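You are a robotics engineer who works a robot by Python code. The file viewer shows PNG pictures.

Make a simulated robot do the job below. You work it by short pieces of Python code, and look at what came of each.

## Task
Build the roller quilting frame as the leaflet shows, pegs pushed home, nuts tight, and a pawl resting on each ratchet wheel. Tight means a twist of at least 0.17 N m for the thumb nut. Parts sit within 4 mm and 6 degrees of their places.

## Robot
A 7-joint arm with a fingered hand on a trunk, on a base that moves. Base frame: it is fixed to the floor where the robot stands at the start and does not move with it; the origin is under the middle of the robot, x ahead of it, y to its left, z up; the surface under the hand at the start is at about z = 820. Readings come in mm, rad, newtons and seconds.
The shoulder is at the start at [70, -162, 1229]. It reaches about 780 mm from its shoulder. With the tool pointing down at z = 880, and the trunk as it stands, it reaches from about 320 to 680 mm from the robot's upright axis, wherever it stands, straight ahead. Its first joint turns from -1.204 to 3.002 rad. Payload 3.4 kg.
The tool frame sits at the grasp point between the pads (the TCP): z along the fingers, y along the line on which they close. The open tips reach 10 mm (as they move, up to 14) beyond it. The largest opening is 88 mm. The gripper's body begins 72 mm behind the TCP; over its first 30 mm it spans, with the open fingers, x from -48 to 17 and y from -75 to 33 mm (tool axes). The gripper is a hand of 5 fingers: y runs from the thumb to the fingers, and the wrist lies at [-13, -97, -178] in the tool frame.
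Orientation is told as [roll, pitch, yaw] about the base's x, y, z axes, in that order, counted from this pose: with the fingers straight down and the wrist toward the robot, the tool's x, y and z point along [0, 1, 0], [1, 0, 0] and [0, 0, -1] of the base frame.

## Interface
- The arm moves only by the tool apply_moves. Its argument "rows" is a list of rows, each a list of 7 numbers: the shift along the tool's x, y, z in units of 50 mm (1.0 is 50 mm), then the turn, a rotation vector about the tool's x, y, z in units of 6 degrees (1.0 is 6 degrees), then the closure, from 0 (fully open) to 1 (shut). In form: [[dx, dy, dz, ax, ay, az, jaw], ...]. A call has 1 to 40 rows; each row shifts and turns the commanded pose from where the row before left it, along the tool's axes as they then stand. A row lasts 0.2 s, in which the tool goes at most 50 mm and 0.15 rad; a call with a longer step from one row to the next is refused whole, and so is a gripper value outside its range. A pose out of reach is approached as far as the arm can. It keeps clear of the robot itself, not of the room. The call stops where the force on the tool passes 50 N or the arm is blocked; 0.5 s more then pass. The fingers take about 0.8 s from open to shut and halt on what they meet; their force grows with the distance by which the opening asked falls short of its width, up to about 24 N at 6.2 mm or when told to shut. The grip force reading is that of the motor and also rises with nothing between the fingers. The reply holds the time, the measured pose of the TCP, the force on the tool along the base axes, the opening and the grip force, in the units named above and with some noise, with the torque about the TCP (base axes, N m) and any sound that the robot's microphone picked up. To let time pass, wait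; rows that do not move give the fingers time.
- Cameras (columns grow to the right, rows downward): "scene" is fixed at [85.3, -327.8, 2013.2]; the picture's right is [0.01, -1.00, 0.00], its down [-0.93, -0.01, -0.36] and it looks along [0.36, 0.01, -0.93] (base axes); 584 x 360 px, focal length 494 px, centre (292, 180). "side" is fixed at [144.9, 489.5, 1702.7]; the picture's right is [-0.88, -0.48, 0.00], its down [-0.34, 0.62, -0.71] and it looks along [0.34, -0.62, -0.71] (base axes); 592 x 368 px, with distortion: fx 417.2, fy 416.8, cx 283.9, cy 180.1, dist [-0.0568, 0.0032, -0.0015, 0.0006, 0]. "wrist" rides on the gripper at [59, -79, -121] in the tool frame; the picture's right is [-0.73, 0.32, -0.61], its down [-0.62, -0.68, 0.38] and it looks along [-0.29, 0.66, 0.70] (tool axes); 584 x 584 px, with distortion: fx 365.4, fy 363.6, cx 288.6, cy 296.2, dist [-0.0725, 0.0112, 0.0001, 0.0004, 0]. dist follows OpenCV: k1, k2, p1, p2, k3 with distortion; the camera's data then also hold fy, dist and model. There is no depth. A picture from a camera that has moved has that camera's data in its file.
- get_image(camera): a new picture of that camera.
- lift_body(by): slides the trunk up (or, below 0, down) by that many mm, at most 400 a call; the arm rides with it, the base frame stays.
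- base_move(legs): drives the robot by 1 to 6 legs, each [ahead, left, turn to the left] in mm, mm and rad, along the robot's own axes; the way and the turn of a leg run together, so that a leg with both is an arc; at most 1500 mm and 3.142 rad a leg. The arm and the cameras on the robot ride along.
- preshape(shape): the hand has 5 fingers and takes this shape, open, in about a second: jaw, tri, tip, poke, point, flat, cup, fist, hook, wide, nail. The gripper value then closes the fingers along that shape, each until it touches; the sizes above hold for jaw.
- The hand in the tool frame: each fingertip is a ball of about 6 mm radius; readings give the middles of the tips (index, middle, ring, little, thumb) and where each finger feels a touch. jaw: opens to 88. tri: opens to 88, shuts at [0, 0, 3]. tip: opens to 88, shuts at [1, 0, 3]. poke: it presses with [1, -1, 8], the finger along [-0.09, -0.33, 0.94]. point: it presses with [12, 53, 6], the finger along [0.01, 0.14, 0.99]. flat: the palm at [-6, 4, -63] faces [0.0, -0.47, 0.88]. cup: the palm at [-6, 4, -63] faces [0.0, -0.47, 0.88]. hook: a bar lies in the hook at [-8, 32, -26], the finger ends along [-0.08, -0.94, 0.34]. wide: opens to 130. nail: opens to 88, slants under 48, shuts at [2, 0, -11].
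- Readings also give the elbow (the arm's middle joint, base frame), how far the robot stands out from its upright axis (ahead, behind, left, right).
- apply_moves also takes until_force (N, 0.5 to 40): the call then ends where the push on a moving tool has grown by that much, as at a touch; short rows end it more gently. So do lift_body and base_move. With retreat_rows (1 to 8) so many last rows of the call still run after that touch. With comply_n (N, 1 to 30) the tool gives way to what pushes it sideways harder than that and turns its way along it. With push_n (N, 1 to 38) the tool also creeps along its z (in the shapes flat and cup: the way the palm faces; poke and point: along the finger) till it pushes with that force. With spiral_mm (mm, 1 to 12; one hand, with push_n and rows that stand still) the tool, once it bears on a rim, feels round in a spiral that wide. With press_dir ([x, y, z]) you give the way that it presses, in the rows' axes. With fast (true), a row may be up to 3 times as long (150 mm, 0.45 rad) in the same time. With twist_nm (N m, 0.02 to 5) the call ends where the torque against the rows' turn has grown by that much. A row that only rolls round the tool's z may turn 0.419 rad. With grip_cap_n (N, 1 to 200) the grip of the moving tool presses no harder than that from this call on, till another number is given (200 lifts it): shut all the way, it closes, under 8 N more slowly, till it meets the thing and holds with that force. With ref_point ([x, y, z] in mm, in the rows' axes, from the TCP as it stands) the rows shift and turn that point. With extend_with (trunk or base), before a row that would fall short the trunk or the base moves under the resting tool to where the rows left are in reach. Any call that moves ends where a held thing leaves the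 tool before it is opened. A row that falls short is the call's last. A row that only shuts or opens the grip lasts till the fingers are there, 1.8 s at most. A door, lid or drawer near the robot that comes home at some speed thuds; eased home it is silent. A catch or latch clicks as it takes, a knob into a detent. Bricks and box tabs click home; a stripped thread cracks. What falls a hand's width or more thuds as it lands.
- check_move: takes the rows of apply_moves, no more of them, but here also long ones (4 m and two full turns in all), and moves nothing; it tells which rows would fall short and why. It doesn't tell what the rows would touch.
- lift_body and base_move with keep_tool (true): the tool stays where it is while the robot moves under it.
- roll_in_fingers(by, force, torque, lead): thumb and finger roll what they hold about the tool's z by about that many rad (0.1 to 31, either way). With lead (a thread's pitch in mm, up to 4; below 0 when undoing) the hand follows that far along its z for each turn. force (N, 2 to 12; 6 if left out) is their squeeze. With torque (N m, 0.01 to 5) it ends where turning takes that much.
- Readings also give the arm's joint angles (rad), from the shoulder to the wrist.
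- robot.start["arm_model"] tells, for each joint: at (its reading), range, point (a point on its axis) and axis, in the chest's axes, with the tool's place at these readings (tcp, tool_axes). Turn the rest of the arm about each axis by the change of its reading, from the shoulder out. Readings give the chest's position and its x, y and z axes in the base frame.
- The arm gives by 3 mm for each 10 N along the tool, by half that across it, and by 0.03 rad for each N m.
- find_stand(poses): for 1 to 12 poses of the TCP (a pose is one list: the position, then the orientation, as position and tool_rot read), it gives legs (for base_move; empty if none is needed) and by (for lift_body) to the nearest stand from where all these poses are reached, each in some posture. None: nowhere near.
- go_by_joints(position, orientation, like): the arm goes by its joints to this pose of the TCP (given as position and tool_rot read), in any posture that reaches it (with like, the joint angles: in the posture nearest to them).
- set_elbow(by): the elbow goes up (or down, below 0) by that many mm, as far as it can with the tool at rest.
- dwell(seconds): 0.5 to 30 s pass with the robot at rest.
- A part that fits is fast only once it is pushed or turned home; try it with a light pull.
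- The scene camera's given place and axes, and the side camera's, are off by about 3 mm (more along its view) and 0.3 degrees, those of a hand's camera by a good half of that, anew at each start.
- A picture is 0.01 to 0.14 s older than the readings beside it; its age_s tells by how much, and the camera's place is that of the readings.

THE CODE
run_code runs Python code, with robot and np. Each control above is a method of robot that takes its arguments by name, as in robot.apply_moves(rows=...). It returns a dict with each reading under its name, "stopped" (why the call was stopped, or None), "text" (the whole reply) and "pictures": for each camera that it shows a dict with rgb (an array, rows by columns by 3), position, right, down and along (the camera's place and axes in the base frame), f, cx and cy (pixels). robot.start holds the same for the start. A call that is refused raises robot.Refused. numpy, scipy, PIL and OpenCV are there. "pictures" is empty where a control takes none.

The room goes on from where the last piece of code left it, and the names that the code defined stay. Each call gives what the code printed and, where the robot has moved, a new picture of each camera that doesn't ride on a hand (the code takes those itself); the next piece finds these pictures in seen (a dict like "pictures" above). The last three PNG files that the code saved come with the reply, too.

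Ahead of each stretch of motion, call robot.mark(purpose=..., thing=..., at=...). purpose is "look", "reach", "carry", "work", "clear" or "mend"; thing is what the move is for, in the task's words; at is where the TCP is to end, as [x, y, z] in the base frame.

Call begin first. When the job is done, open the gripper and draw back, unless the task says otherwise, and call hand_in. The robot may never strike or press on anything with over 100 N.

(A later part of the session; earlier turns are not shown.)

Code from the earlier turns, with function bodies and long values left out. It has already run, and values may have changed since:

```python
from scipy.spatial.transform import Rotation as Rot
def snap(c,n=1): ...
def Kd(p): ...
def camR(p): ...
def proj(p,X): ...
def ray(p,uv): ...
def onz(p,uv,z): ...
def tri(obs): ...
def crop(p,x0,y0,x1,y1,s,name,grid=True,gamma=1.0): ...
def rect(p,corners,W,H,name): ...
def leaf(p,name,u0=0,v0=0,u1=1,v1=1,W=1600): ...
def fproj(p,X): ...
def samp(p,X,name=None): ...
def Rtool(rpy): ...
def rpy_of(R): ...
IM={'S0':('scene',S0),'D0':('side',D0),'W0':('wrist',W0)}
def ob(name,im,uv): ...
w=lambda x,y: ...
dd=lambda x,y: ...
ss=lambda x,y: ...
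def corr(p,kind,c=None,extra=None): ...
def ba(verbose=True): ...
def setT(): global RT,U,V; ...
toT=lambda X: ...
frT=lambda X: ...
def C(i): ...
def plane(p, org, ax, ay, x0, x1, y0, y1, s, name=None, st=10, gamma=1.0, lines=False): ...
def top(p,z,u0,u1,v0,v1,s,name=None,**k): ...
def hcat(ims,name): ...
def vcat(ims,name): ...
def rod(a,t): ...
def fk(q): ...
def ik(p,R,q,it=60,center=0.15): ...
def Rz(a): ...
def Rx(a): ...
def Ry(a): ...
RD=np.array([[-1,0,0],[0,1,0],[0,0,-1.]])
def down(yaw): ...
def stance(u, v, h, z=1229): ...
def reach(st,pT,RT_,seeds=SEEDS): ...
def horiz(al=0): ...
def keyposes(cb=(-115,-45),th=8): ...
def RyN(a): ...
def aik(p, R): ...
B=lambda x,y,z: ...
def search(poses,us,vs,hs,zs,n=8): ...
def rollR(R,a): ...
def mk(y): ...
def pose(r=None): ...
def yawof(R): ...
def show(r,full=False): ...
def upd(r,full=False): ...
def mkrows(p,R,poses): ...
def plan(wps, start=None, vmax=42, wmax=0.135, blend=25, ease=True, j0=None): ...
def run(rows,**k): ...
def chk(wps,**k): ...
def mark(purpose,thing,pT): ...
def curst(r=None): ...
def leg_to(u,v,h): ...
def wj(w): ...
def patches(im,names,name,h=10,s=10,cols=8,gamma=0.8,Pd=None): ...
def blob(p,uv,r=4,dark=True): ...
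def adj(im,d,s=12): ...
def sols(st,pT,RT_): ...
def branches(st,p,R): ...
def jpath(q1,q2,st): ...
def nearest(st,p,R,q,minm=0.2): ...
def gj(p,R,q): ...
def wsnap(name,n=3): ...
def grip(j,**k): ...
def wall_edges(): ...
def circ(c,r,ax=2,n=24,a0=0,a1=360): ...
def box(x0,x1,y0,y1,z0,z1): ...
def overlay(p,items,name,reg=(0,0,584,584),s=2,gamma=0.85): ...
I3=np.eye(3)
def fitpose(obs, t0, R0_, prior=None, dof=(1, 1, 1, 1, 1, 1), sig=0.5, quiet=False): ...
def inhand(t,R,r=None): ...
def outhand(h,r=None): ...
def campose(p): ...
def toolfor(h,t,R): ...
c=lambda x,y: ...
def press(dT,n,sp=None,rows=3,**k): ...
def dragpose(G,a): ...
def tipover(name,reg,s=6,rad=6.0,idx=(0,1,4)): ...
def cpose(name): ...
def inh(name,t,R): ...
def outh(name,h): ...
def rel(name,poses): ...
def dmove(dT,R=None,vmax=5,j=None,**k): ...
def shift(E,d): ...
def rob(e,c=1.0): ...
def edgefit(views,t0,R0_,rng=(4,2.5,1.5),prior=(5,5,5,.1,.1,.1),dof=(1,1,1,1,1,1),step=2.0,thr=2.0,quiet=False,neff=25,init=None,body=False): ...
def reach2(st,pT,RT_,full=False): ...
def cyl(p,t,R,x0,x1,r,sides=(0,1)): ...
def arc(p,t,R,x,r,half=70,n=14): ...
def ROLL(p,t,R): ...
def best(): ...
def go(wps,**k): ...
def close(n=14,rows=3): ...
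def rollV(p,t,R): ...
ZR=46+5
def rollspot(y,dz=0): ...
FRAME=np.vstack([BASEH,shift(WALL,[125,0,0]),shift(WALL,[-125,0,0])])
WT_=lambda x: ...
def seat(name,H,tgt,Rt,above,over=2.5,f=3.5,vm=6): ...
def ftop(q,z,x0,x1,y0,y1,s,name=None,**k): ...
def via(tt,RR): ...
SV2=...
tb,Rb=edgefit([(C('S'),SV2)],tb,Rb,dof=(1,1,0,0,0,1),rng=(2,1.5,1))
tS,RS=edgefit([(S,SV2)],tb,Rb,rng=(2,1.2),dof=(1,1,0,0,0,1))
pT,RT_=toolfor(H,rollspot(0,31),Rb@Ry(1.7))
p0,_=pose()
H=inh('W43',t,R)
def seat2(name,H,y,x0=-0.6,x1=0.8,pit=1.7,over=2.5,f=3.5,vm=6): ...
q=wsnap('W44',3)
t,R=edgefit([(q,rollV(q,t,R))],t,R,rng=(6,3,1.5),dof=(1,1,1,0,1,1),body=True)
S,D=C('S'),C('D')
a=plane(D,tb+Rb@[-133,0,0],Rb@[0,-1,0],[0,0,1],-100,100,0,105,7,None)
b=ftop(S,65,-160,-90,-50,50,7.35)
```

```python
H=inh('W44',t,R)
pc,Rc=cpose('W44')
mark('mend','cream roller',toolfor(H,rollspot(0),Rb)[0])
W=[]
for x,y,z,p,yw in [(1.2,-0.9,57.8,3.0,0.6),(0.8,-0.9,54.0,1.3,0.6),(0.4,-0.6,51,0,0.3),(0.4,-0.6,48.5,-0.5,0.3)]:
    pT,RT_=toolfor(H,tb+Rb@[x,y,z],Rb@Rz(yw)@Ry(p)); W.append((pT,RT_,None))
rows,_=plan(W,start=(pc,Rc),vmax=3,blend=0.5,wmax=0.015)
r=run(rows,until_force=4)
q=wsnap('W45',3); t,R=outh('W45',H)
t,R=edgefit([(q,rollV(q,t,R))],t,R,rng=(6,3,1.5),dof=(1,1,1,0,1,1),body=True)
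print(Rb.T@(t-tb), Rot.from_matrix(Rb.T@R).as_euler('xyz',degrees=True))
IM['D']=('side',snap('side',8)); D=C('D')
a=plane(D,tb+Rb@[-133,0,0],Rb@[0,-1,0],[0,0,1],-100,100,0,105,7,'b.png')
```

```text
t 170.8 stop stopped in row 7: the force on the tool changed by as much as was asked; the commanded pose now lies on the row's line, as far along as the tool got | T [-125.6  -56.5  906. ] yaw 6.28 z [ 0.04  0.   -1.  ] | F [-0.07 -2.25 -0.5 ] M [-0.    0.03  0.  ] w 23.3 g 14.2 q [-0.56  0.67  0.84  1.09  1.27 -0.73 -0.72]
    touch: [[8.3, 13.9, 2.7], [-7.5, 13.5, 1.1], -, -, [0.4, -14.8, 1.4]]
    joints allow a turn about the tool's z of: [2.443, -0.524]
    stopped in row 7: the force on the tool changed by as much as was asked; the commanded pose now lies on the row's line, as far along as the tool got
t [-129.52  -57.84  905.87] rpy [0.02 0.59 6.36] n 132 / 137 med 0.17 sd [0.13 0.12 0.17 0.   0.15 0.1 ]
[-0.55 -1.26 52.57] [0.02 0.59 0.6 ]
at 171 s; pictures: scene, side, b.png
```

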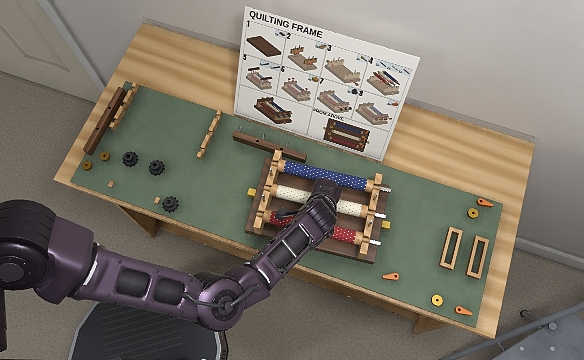

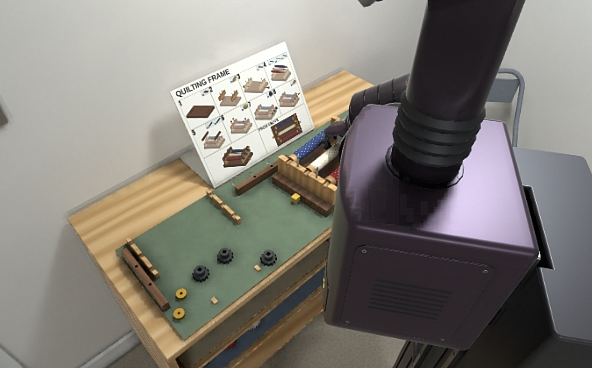

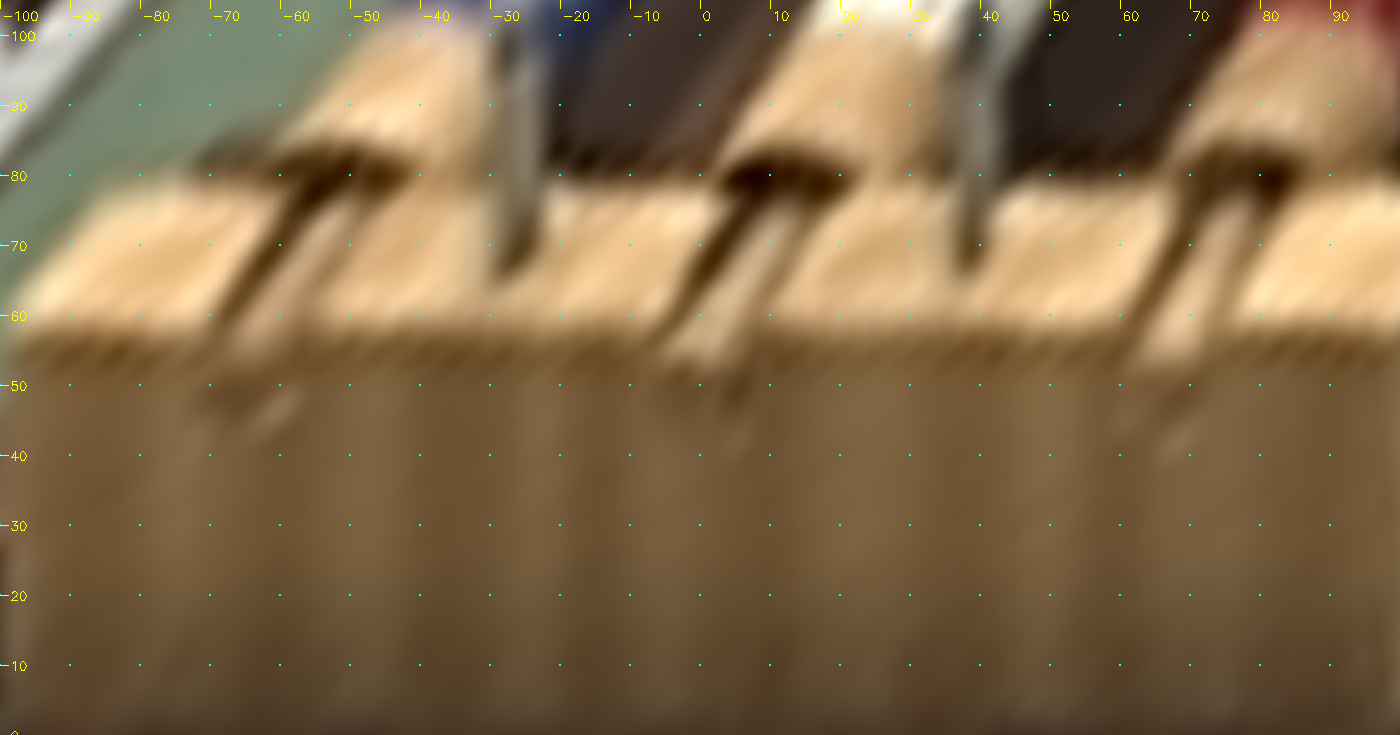

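```python
p0,R0c=pose()
mark('clear','cream roller',[p0[0],p0[1],985])
grip(wj(40))
g=np.array([-304,60.1,847.])
mark('reach','cap bar with pins',g)
r=go([([p0[0],p0[1],945],None,None),([p0[0]-20,p0[1]+12,990],None,None),([-285,52,988],down(0),wj(30)),([g[0],g[1],950],None,None),([g[0],g[1],897],None,None)],vmax=40,blend=18)
q=wsnap('W46',4)
CAP=np.vstack([box(-100,100,-8,8,-28,0),circ((33,0,0),3.5),circ((-33,0,0),3.5)])
tc,Rc_=np.array([-301.5,60.1,854.3]),I3
_=overlay(q,[(CAP,tc,Rc_),(FRAME,tb,Rb,(255,255,0))],'a.png',s=2)
crop(q,0,0,584,584,2,'b.png',grid=False,gamma=0.8);
```

```text
t 172.9 stop None | T [-126.59  -55.46  905.7 ] yaw 6.28 z [ 0.04  0.   -1.  ] | F [-0.44 -0.26 -0.3 ] M [-0.01 -0.03  0.  ] w 40.5 g 0.0 q [-0.56  0.67  0.84  1.09  1.27 -0.73 -0.72]
    mean force: [-0.34, 0.14, 0.02]
    joints allow a turn about the tool's z of: [2.443, -0.524]
t 176.3 stop None | T [-303.87   60.18  896.1 ] yaw -0.13 z [-0. -0. -1.] | F [ 0.8  -0.78  0.1 ] M [-0.01  0.01  0.01] w 31.4 g 0.1 q [-0.13  0.68  0.38  1.19  0.61 -0.75  0.12]
    joints allow a turn about the tool's z of: [1.745, -0.873]
at 176 s; pictures: scene, side, a.png, b.png
```

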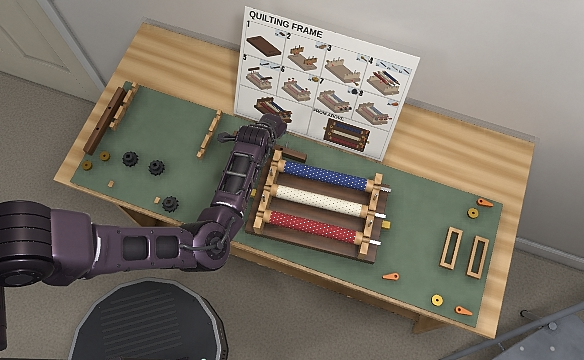

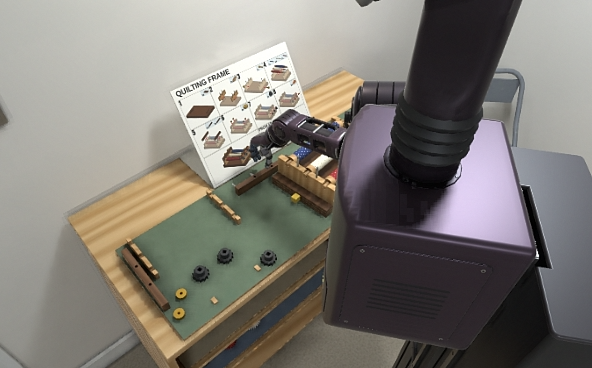

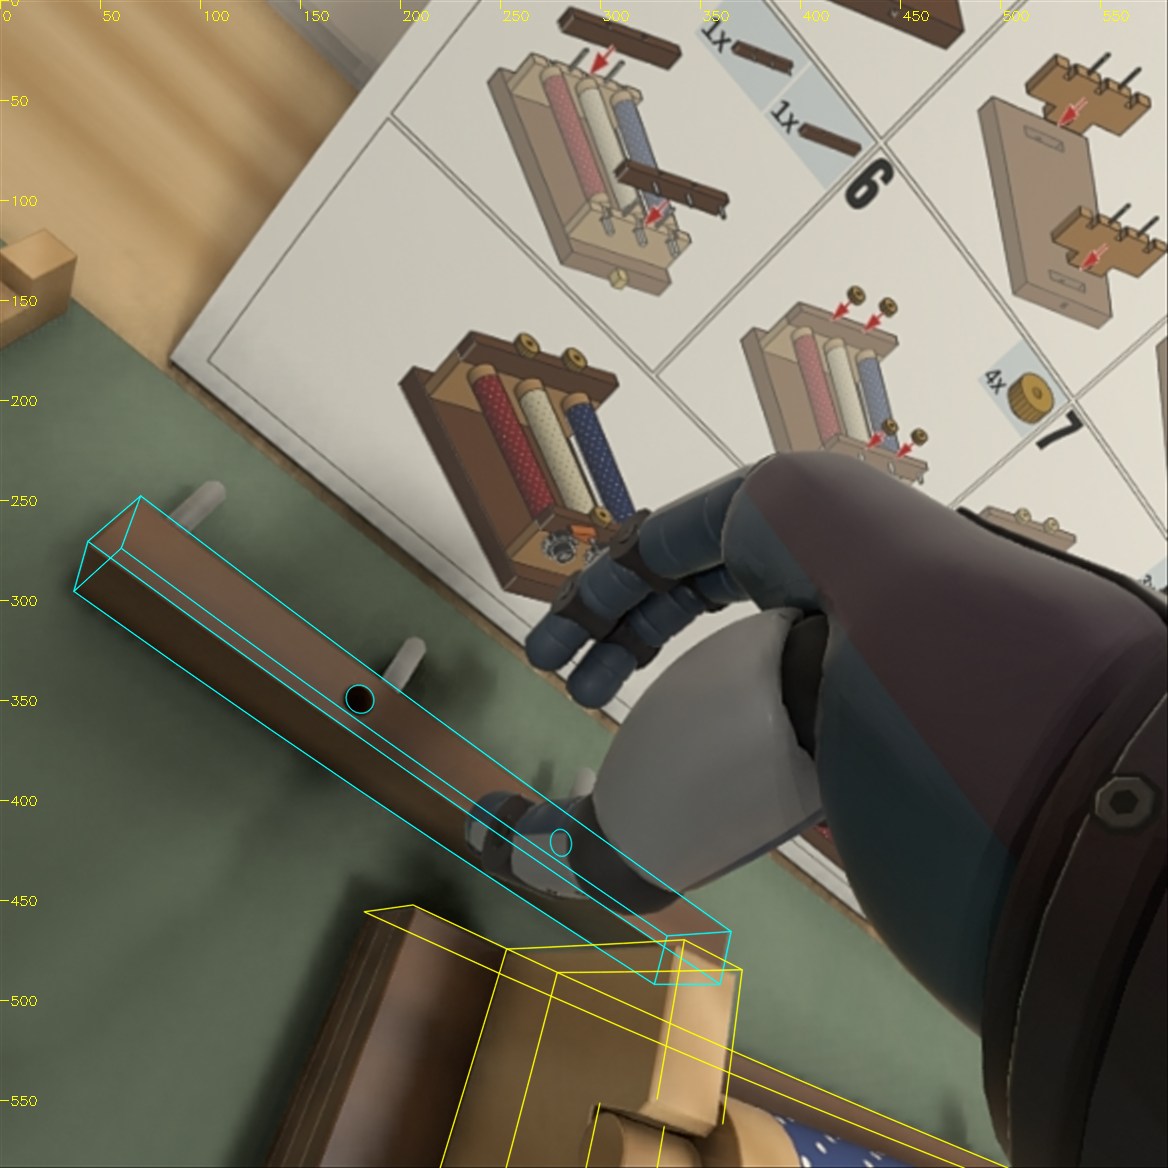

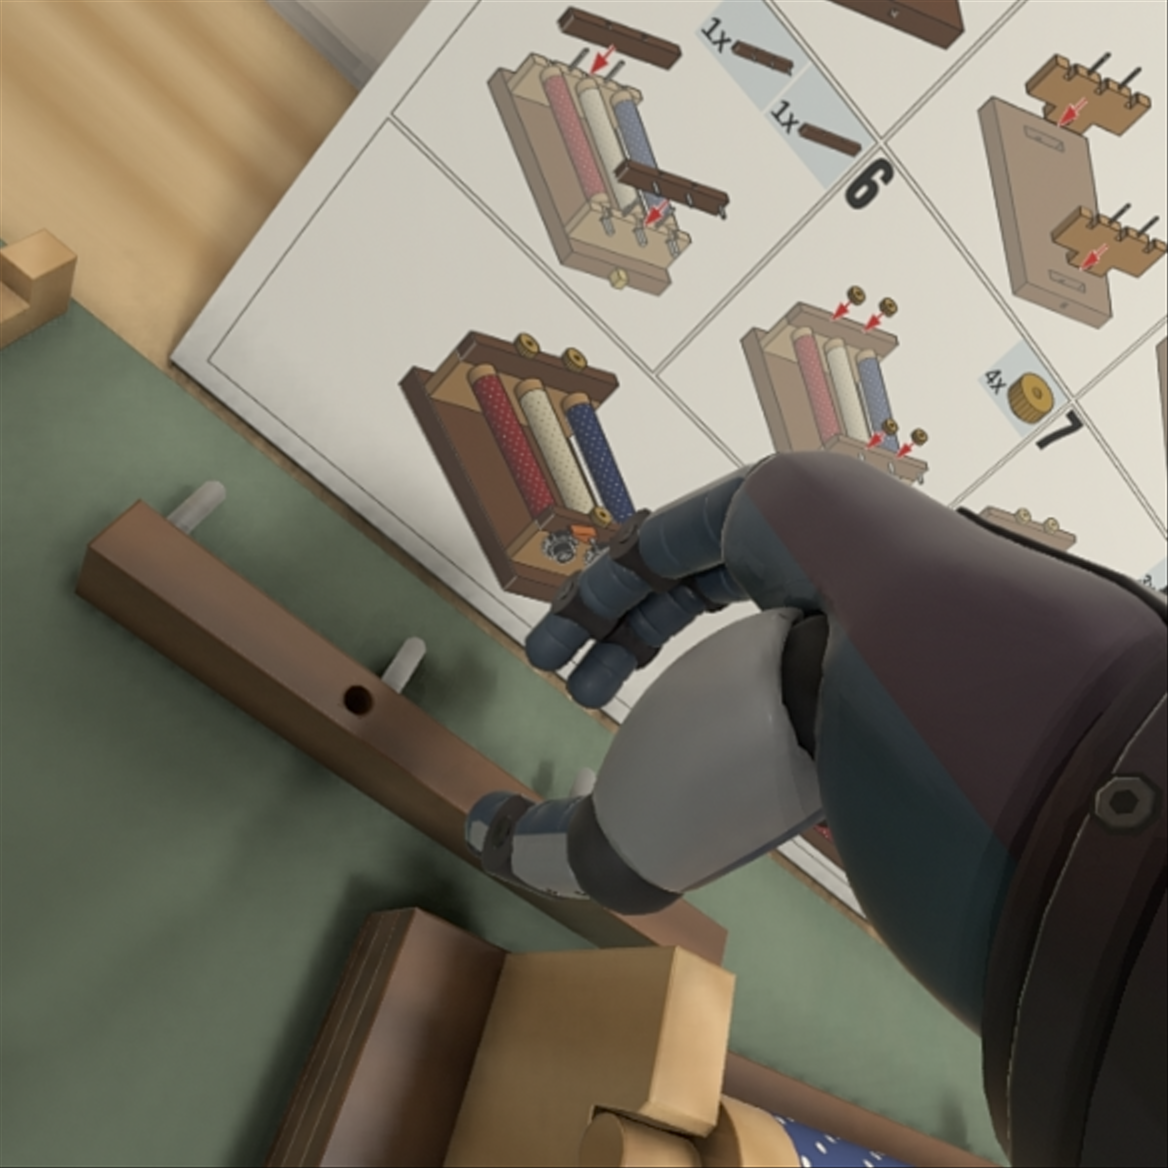

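```python
def L(a,b): return np.array([[a,b]],float)
CAPV=np.vstack([L((-98,8,0),(10,8,0)),L((-100,-7,0),(-100,7,0)),L((-100,-8,-3),(-100,-8,-26)),L((-98,-8,-28),(-10,-8,-28)),L((-98,-8,0),(-5,-8,0)),circ((-33,0,0),3.5,n=12),L((100,0,0),(100,7,0)),L((85,8,0),(99,8,0))])
t,R=edgefit([(q,CAPV)],tc,I3,rng=(4,2.5,1.5),step=1.5)
t,R=edgefit([(q,CAPV)],tc,I3,rng=(4,2.5,1.5),step=1.5,dof=(1,1,1,0,0,1))
a=overlay(q,[(CAP,t,R)],None,reg=(20,220,260,440),s=5)
b=plane(q,t+R@[0,27,0],R@[1,0,0],[0,0,1],-110,10,-30,5,8)
vcat([a,b],'a.png')
print(inh('W46',t,R)[0])
```

```text
t [-301.58   60.64  852.42] rpy [ 0.19 -0.3   0.  ] n 241 / 241 med 0.12 sd [0.23 0.23 0.43 0.26 0.34 0.17]
t [-301.52   60.96  851.83] rpy [0.   0.   0.16] n 241 / 241 med 0.15 sd [0.17 0.31 0.63 0.   0.   0.09]
[-2.91  0.92 43.53]
at 176 s; pictures: a.png
```

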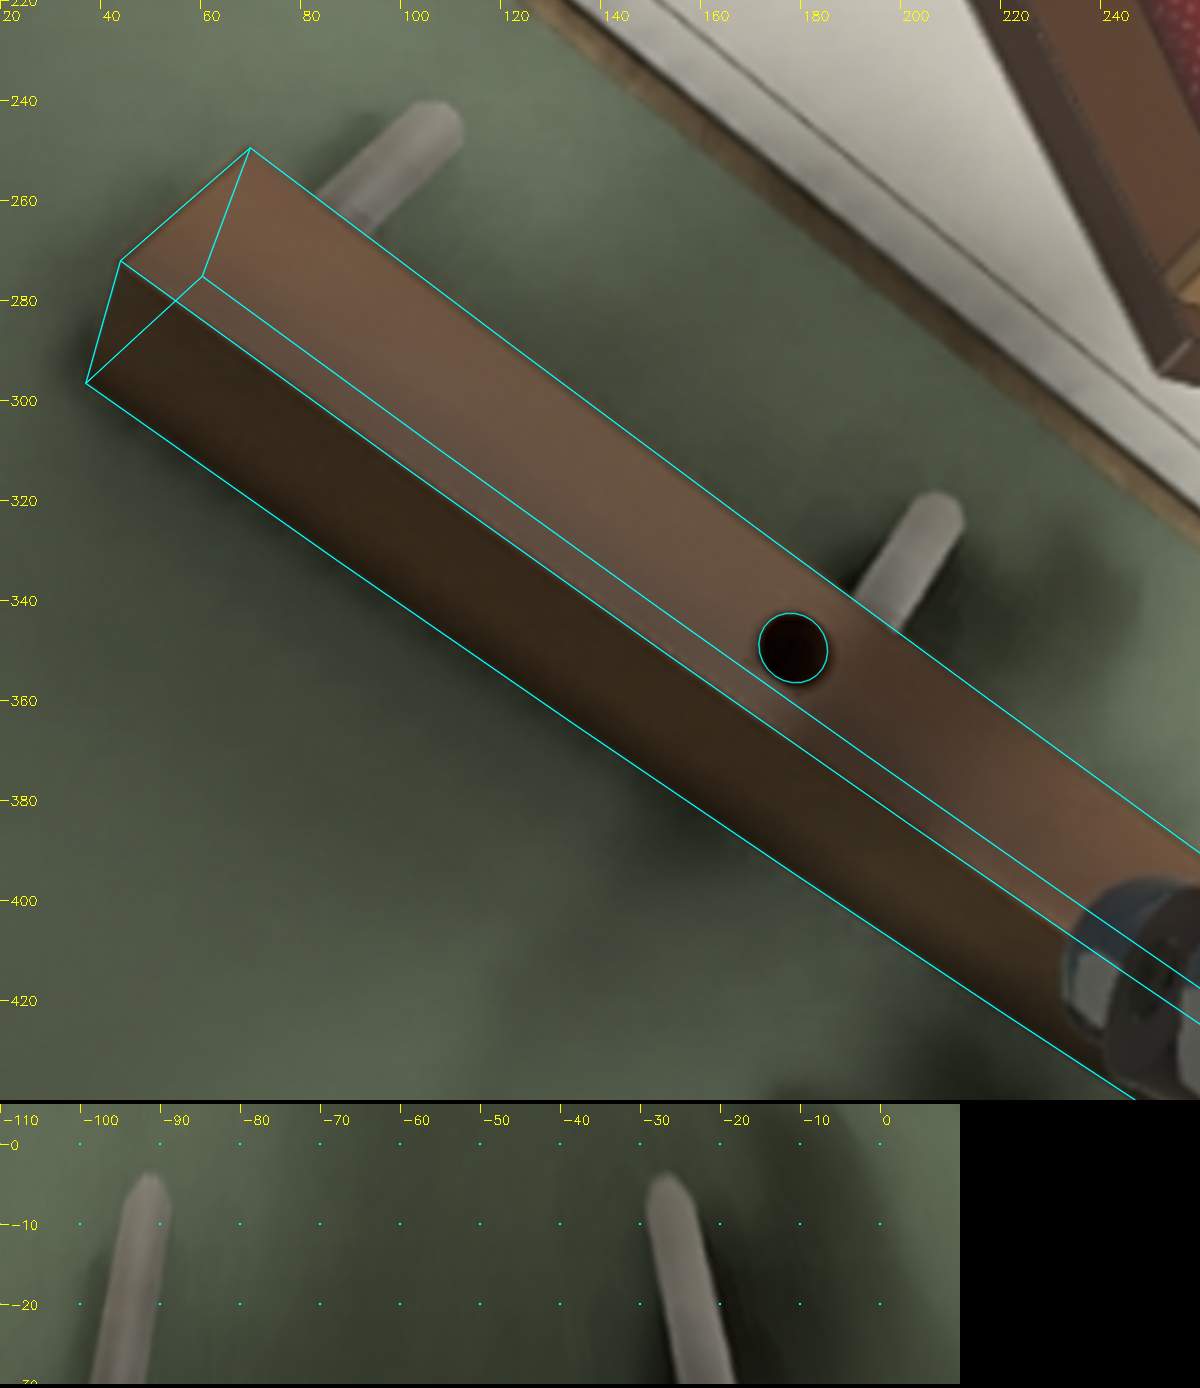

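```python
tc=np.array([-301.55,60.75,852.3]); Rc_=Rz(0.1)
pc,Rc=cpose('W46')
g=tc+[0.5,0.0,-7.5]
rows,_=plan([(g+[0,0,25],down(0.1),wj(28)),(g,None,None)],start=(pc,Rc),vmax=14,blend=3)
r=run(rows,until_force=3.5)
if not r['stopped']: r=close(16)
q=wsnap('W47',4)
CAPV2=np.vstack([L((-98,8,0),(-30,8,0)),L((-100,-7,0),(-100,7,0)),L((-100,-8,-3),(-100,-8,-26)),L((-98,-8,-28),(-20,-8,-28)),L((-98,-8,0),(-15,-8,0)),circ((-33,0,0),3.5,n=12)])
_=overlay(q,[(CAP,tc,Rc_)],'a.png',s=2)
```

```text
t 179.0 stop None | T [-299.92   60.7   845.1 ] yaw -0.13 z [-0. -0. -1.] | F [-0.08  1.77  0.5 ] M [-0.03  0.01  0.02] w 27.1 g 0.0 q [-0.    0.65  0.29  0.9   0.7  -0.56 -0.04]
    touch: [-, -, -, -, [-3.7, -35.0, -12.1]]
    joints allow a turn about the tool's z of: [1.396, -0.175]
t 180.6 stop None | T [-299.79   60.32  844.7 ] yaw -0.13 z [-0. -0. -1.] | F [ 0.69  0.13 -0.3 ] M [ 0.02  0.05 -0.02] w 8.3 g 15.9 q [-0.    0.65  0.29  0.9   0.7  -0.56 -0.04]
    mean force: [0.25, -0.02, -0.01]
    touch: [[7.3, 7.2, 3.8], [-7.8, 8.0, 3.1], -, -, [0.4, -9.3, 3.5]]
    joints allow a turn about the tool's z of: [1.396, -0.175]
[[7.6, 9.9, 3.9], [-8.7, 11.1, 3.4], [-21.5, -6.2, -50.9], [-30.4, -6.6, -57.3], [0.2, -12.0, 3.7]]
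at 181 s; pictures: scene, side, a.png
```

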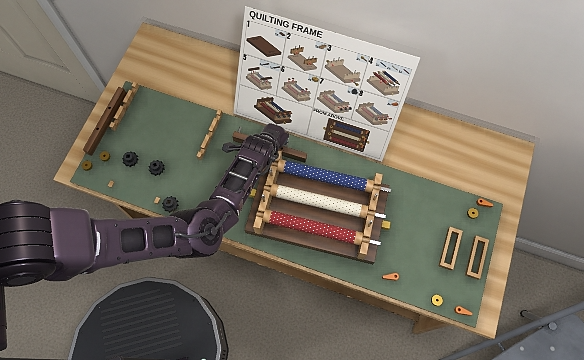

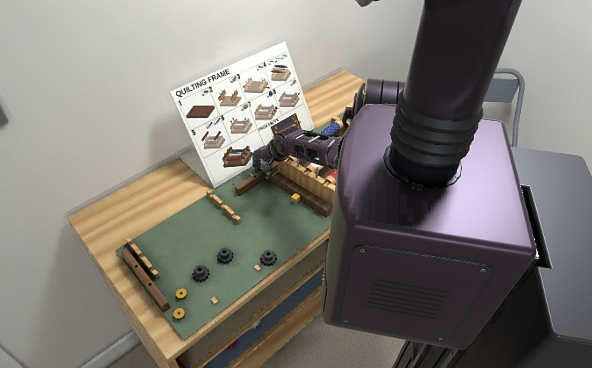

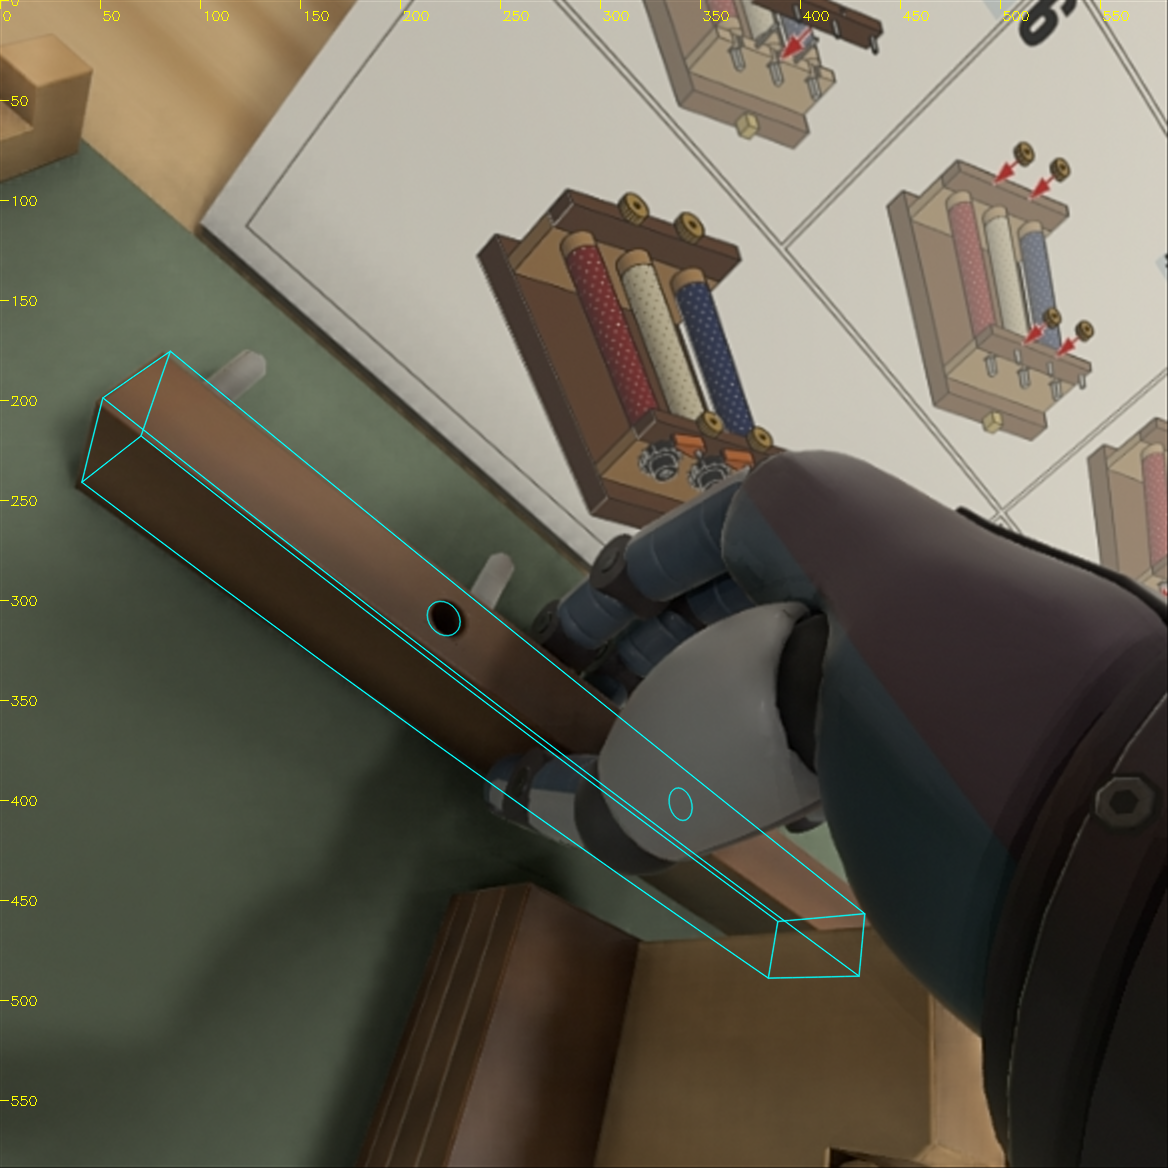

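```python
CAPV2=np.vstack([L((-98,8,0),(0,8,0)),L((-100,-7,0),(-100,7,0)),L((-100,-8,-3),(-100,-8,-26)),L((-98,-8,-28),(-20,-8,-28)),L((-98,-8,0),(-15,-8,0)),circ((-33,0,0),3.5,n=12),
   L((70,8,0),(92,8,0)),L((62,-8,0),(95,-8,0)),L((42,-8,-28),(75,-8,-28))])
t,R=edgefit([(q,CAPV2)],tc,Rz(2),rng=(8,5,2.5,1.5),step=1.5)
H=inh('W47',t,R); print(H[0],Rot.from_matrix(RD.T@H[1]).as_euler('xyz',degrees=True) if 0 else '')
_=overlay(q,[(CAP,t,R)],'a.png',s=2.6,reg=(0,140,470,520))
```

```text
t [-301.28   61.03  854.2 ] rpy [-0.28 -0.08  1.63] n 256 / 266 med 0.14 sd [0.2  0.37 0.58 0.23 0.41 0.25]
[ 0.72 -0.07 -9.65]
at 181 s; pictures: a.png
```

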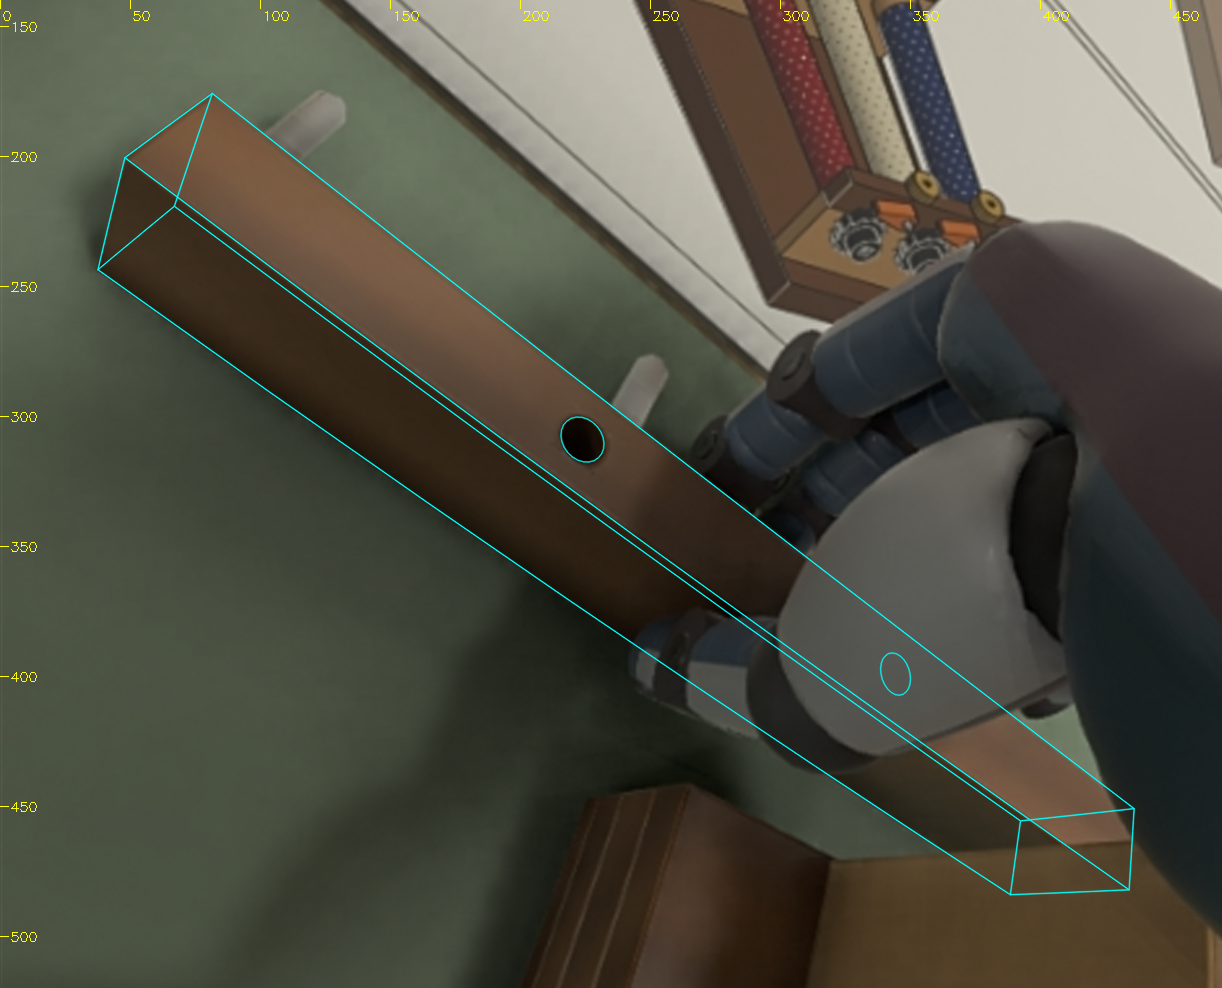

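```python
RcapR=Rb@Rz(-90)
def capspot(sx,dz=0): return tb+Rb@[125*sx,0,88+dz]
pT,RT_=toolfor(H,capspot(1,46),RcapR)
mark('carry','cap bar with pins',toolfor(H,capspot(1),RcapR)[0])
p0,R0c=pose()
r=go([(p0+[0,2,40],None,None),([p0[0]+5,p0[1]+2,975],None,None),([-240,35,1003],down(-18),None),([pT[0]-30,pT[1]+8,1000],RT_,None),(pT,None,None)],vmax=38,blend=20)
q=wsnap('W48',4)
t,R=outh('W48',H)
_=overlay(q,[(CAP,t,R),(FRAME,tb,Rb,(255,255,0))],'a.png',s=2)
crop(q,0,0,584,584,2,'b.png',grid=False,gamma=0.8);
```

```text
t 185.4 stop None | T [ -5.59 -44.02 978.7 ] yaw -85.28 z [ 0.    0.01 -1.  ] | F [-0.04  1.04 -0.6 ] M [0.05 0.01 0.  ] w 8.2 g 16.3 q [-0.2   0.81  1.02  0.92  0.01 -1.21  1.08]
    touch: [[7.0, 7.1, 4.6], [-7.5, 7.7, 3.0], -, -, [-0.2, -8.5, 3.4]]
    joints allow a turn about the tool's z of: [0.349, -1.396]
at 185 s; pictures: scene, side, a.png, b.png
```

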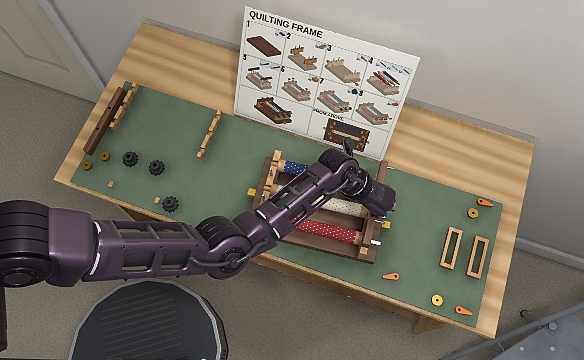

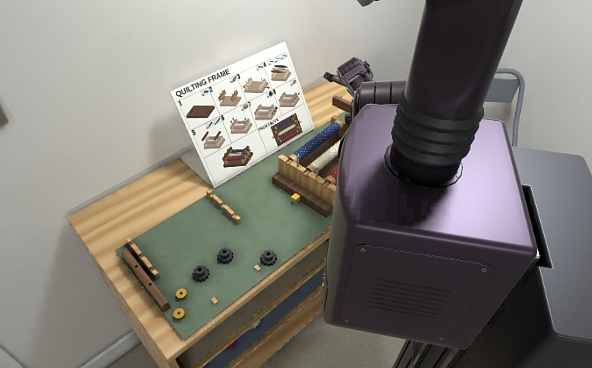

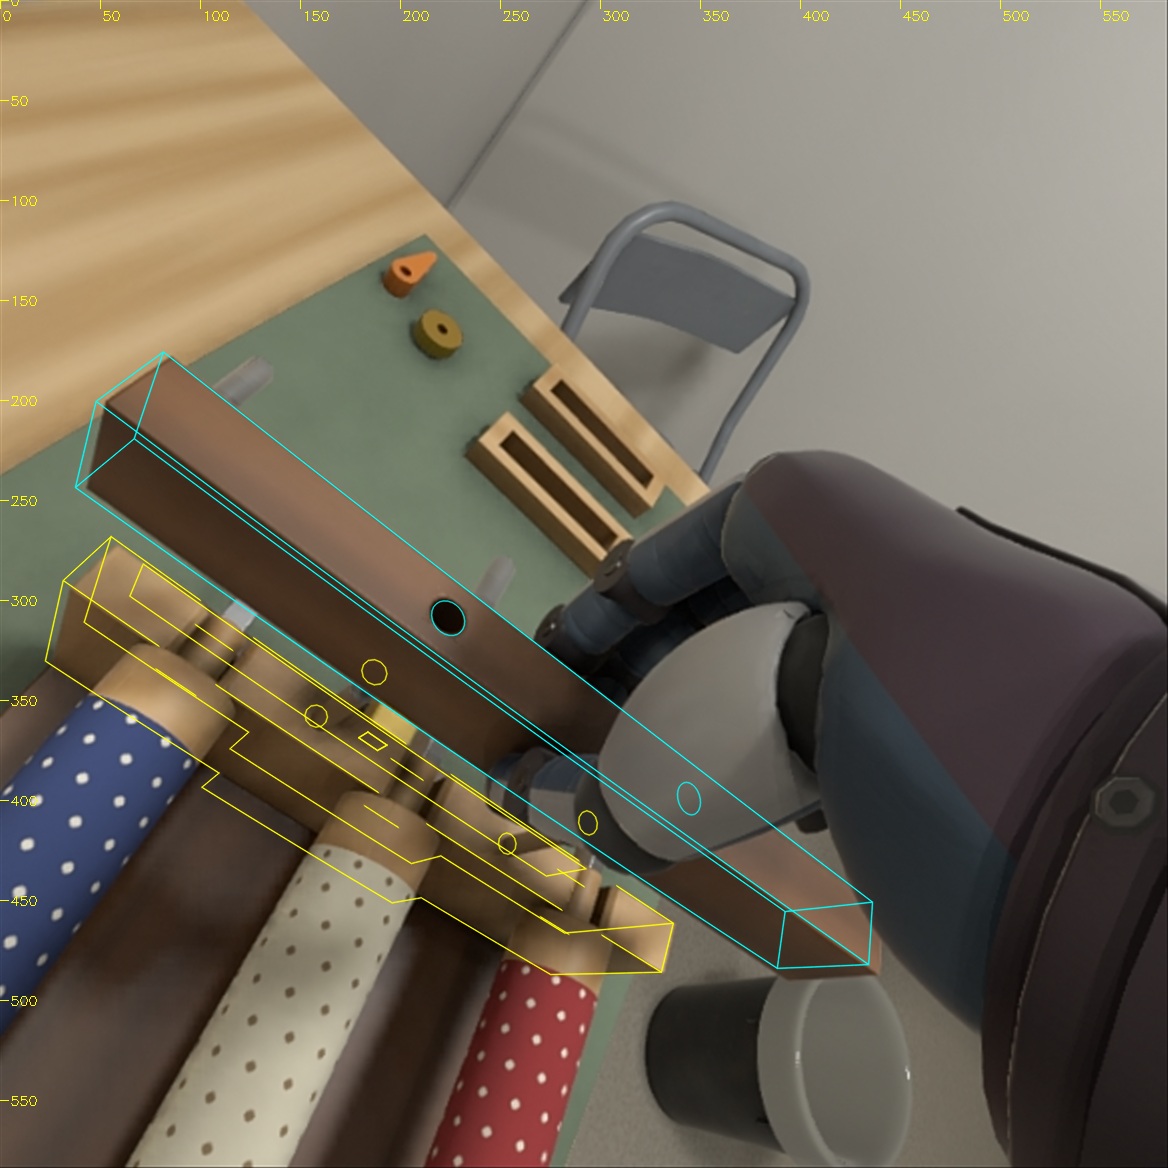

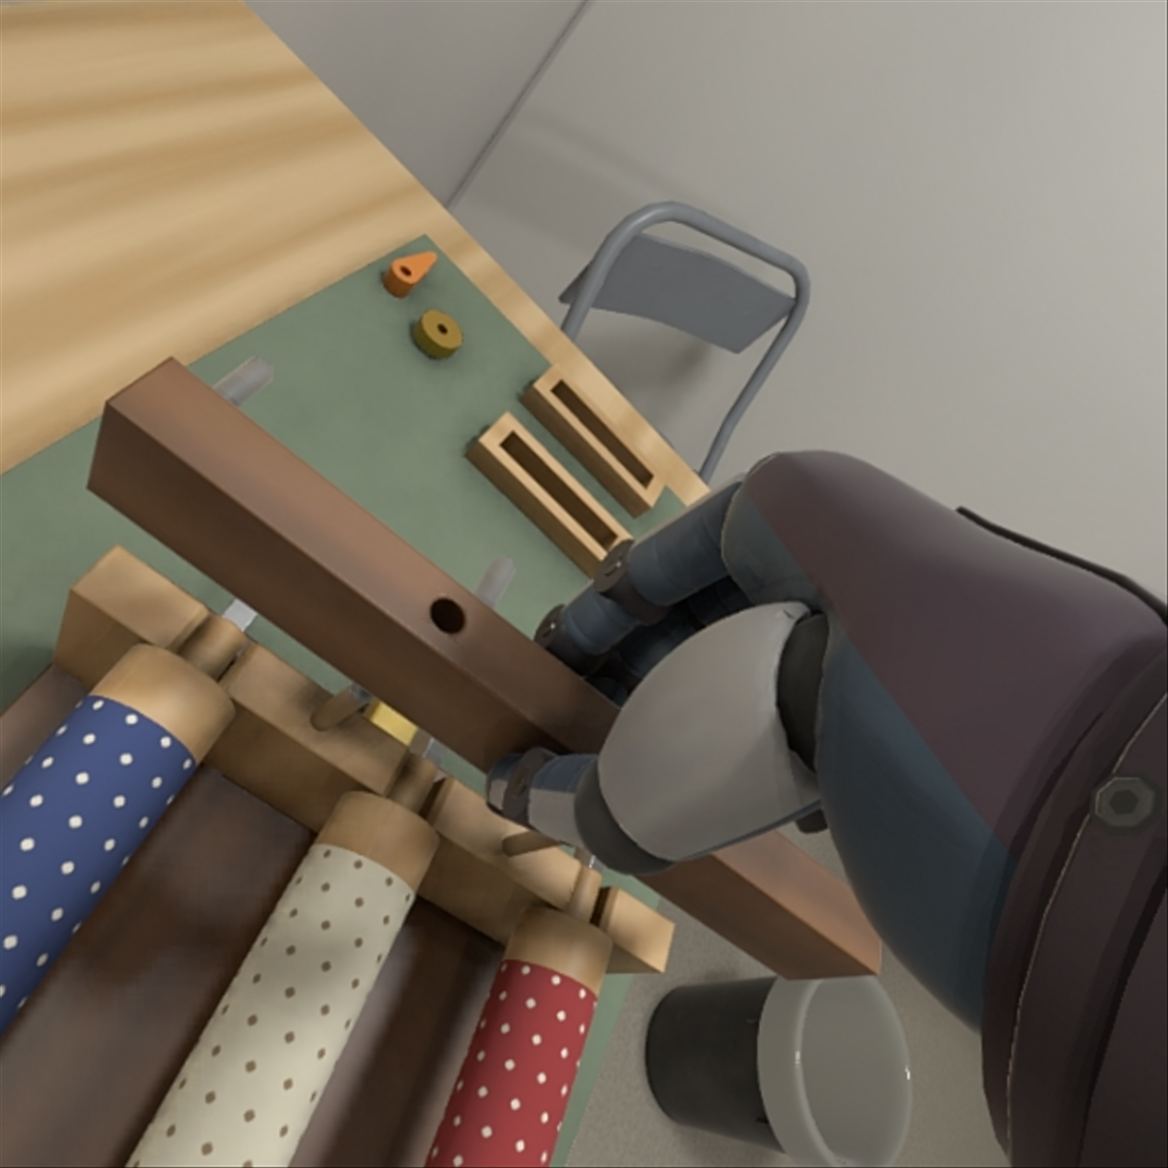

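```python
CAPV3=np.vstack([L((-98,8,0),(0,8,0)),L((-100,-7,0),(-100,7,0)),L((-100,-8,-3),(-100,-8,-26)),L((-98,-8,-28),(-20,-8,-28)),L((-98,-8,0),(-15,-8,0)),circ((-33,0,0),3.5,n=12),
   L((72,8,0),(85,8,0)),L((62,-8,0),(95,-8,0)),L((45,-8,-28),(98,-8,-28)),L((100,-8,-26),(100,-8,-2)),L((100,-7,0),(100,3,0))])
t,R=edgefit([(q,CAPV3)],t,R,rng=(8,5,2.5,1.5),step=1.5,body=True)
H=inh('W48',t,R); print(H[0])
WR=np.vstack([L((133,98,60),(133,76,60)),L((117,98,60),(117,80,60)),L((118,100,60),(132,100,60)),L((117,100,55),(117,100,10)),L((133,56,60),(133,40,60)),L((117,50,60),(117,16,60)),L((117,-16,60),(117,-50,60)),
  L((133,-76,60),(133,-98,60)),L((118,-100,60),(132,-100,60)),L((117,-100,56),(117,-100,40))])
def stud(p,t,R,x,y,z0,z1,r=3):
    c=R.T@(toT(p['position'])-t)-[x,y,0]; a=np.arctan2(c[1],c[0]); b=np.arccos(r/np.hypot(c[0],c[1]))
    return np.array([[(x+r*np.cos(g),y+r*np.sin(g),z0),(x+r*np.cos(g),y+r*np.sin(g),z1)] for g in(a+b,a-b)])
tw,Rw=edgefit([(q,WR)],tb,Rb,rng=(6,3,1.5),step=1.5,body=True,dof=(1,1,1,0,0,1),prior=(3,3,1.0,.1,.1,.02))
print('wall centre',Rb.T@(tw+Rw@[125,0,60]-tb))
print('cap in wall frame',Rw.T@(t-tw),Rot.from_matrix(Rw.T@R@Rz(90)).as_euler('xyz',degrees=True))
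_=overlay(q,[(CAP,t,R),(np.vstack([WR,stud(q,tw,Rw,125,33,60,98),stud(q,tw,Rw,125,-33,60,98),circ((125,33,60),3),circ((125,-33,60),3)]),tw,Rw,(255,255,0))],'a.png',s=3.4,reg=(10,160,460,510))
```

```text
t [ -5.82 -43.47 987.77] rpy [ -0.52  -1.69 -85.35] n 293 / 295 med 0.11 sd [0.2  0.16 0.23 0.22 0.19 0.12]
[ 1.04  0.11 -9.59]
t [-128.55  -59.06  851.87] rpy [0.   0.   5.99] n 152 / 152 med 0.11 sd [0.1  0.17 0.24 0.   0.   0.05]
wall centre [125.29  -2.08  58.57]
cap in wall frame [123.69   2.69 135.9 ] [-1.69  0.52 -1.36]
at 185 s; pictures: a.png
```

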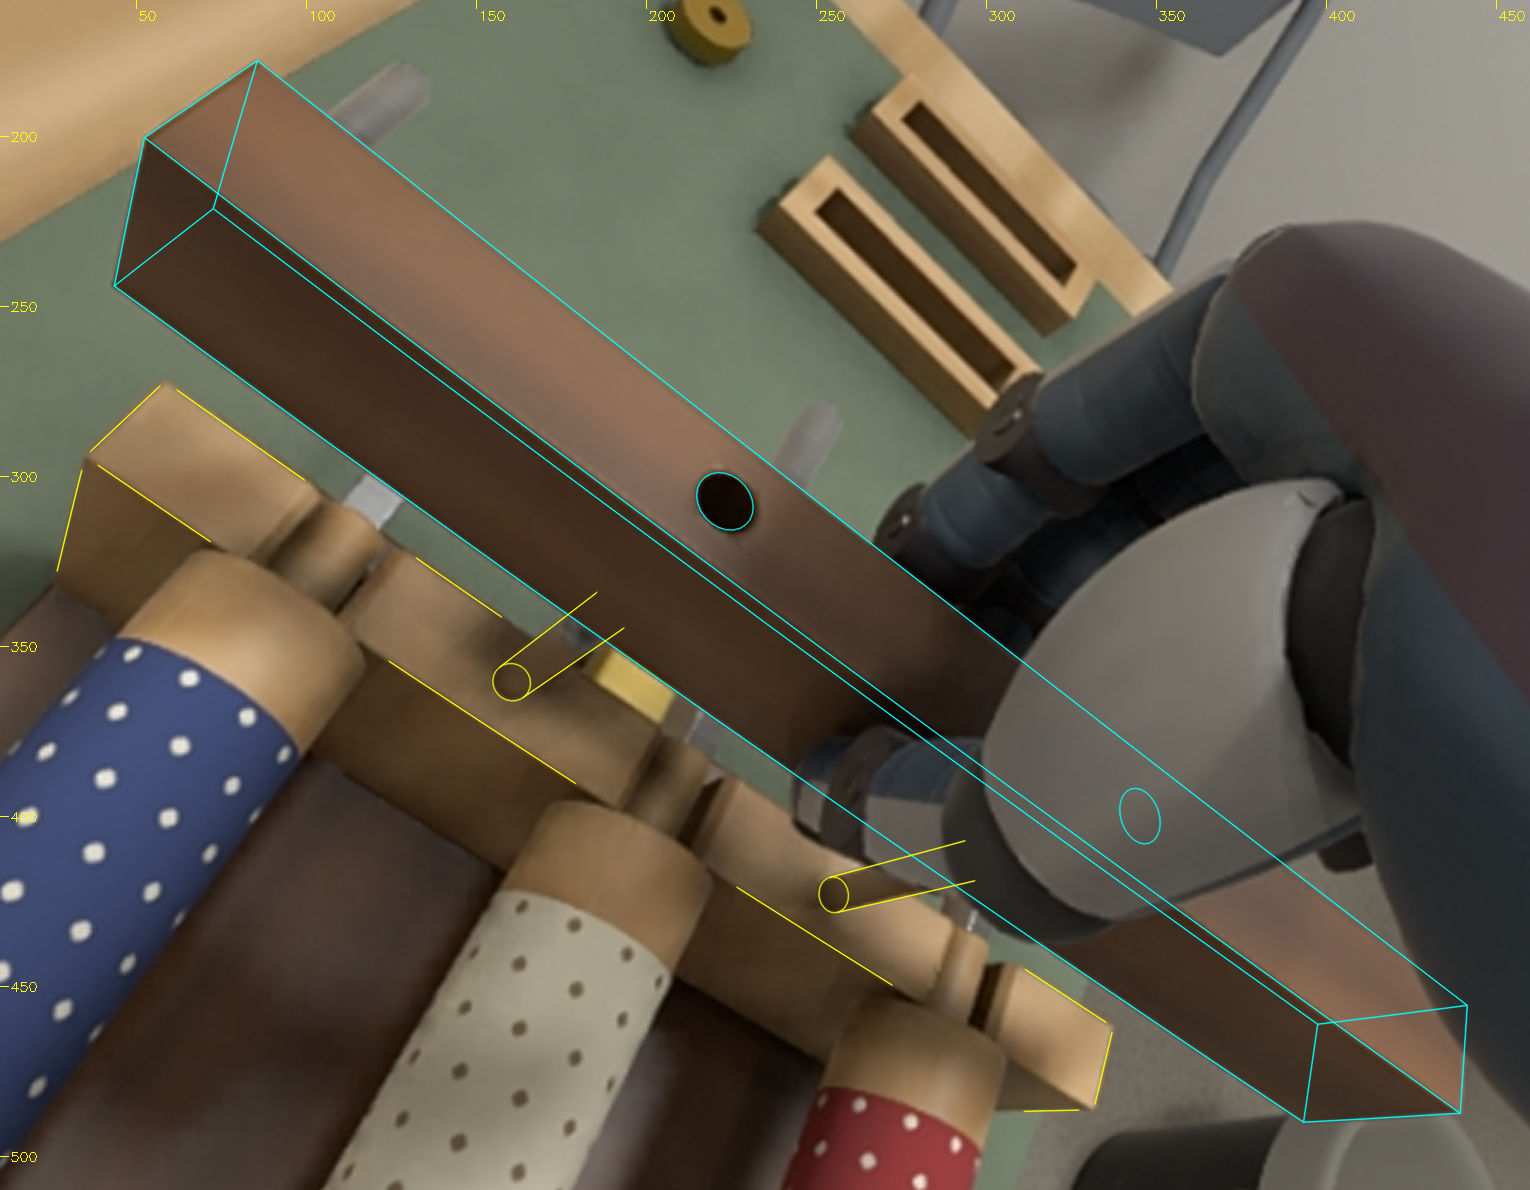

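```python
def capdown(name,H,tw,Rw,sx,Rrel,zs=(131,126,85.5),f=3.5,vm=5,off=(0,0)):
    pc,Rc=cpose(name); W=[]
    for z in zs:
        pT,RT_=toolfor(H,tw+Rw@[125*sx+off[0],off[1],z],Rw@Rrel); W.append((pT,RT_,None))
    rows,_=plan(W[:1],start=(pc,Rc),vmax=3,blend=0.5,wmax=0.02,ease=False)
    rows2,_=plan(W[1:],start=W[0][:2],vmax=vm,blend=0.5,wmax=0.02)
    return run(rows+rows2,until_force=f)
r=capdown('W48',H,tw,Rw,1,Rz(-90))
def capfit(name,H,tw,Rw,Rrel,EW=None,EC=None,pic='a.png'):
    q=wsnap(name,4); t,R=outh(name,H)
    t,R=edgefit([(q,CAPV3 if EC is None else EC)],t,R,rng=(6,3,1.5),step=1.5,body=True)
    if EW is not None: tw,Rw=edgefit([(q,EW)],tw,Rw,rng=(4,2.5,1.5),step=1.5,body=True,dof=(1,1,1,0,0,1),prior=(2,2,1.0,.1,.1,.02))
    print('cap in wall frame',Rw.T@(t-tw),Rot.from_matrix(Rw.T@R@Rrel.T).as_euler('xyz',degrees=True))
    overlay(q,[(CAP,t,R),(np.vstack([WR,shift(WR,(-250,0,0))]+[stud(q,tw,Rw,x,y,60,98) for x in(-125,125) for y in(-33,33)]),tw,Rw,(255,255,0))],pic,s=3.2,reg=(10,160,460,530))
    return q,t,R,tw,Rw,inh(name,t,R)
q,t,R,tw2,Rw2,H=capfit('W49',H,tw,Rw,Rz(-90))
```

```text
t 187.5 stop stopped in row 8: the force on the tool changed by as much as was asked; the commanded pose now lies on the row's line, as far along as the tool got | T [ -3.29 -46.4  957.7 ] yaw -84.59 z [ 0.01  0.03 -1.  ] | F [-0.48  0.47  0.3 ] M [ 0.02  0.02 -0.02] w 8.3 g 15.8 q [-0.19  0.79  1.01  0.86  0.   -1.1   1.09]
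    touch: [[6.4, 6.6, 4.1], [-8.2, 7.3, 2.4], -, -, [-1.0, -8.9, 2.6]]
    joints allow a turn about the tool's z of: [0.349, -1.047]
    stopped in row 8: the force on the tool changed by as much as was asked; the commanded pose now lies on the row's line, as far along as the tool got
t [ -2.08 -46.41 968.59] rpy [ -0.03  -0.27 -84.31] n 291 / 295 med 0.12 sd [0.21 0.16 0.23 0.22 0.2  0.12]
cap in wall frame [127.1   -0.63 116.72] [-0.27  0.03 -0.31]
at 188 s; pictures: scene, side, a.png
```

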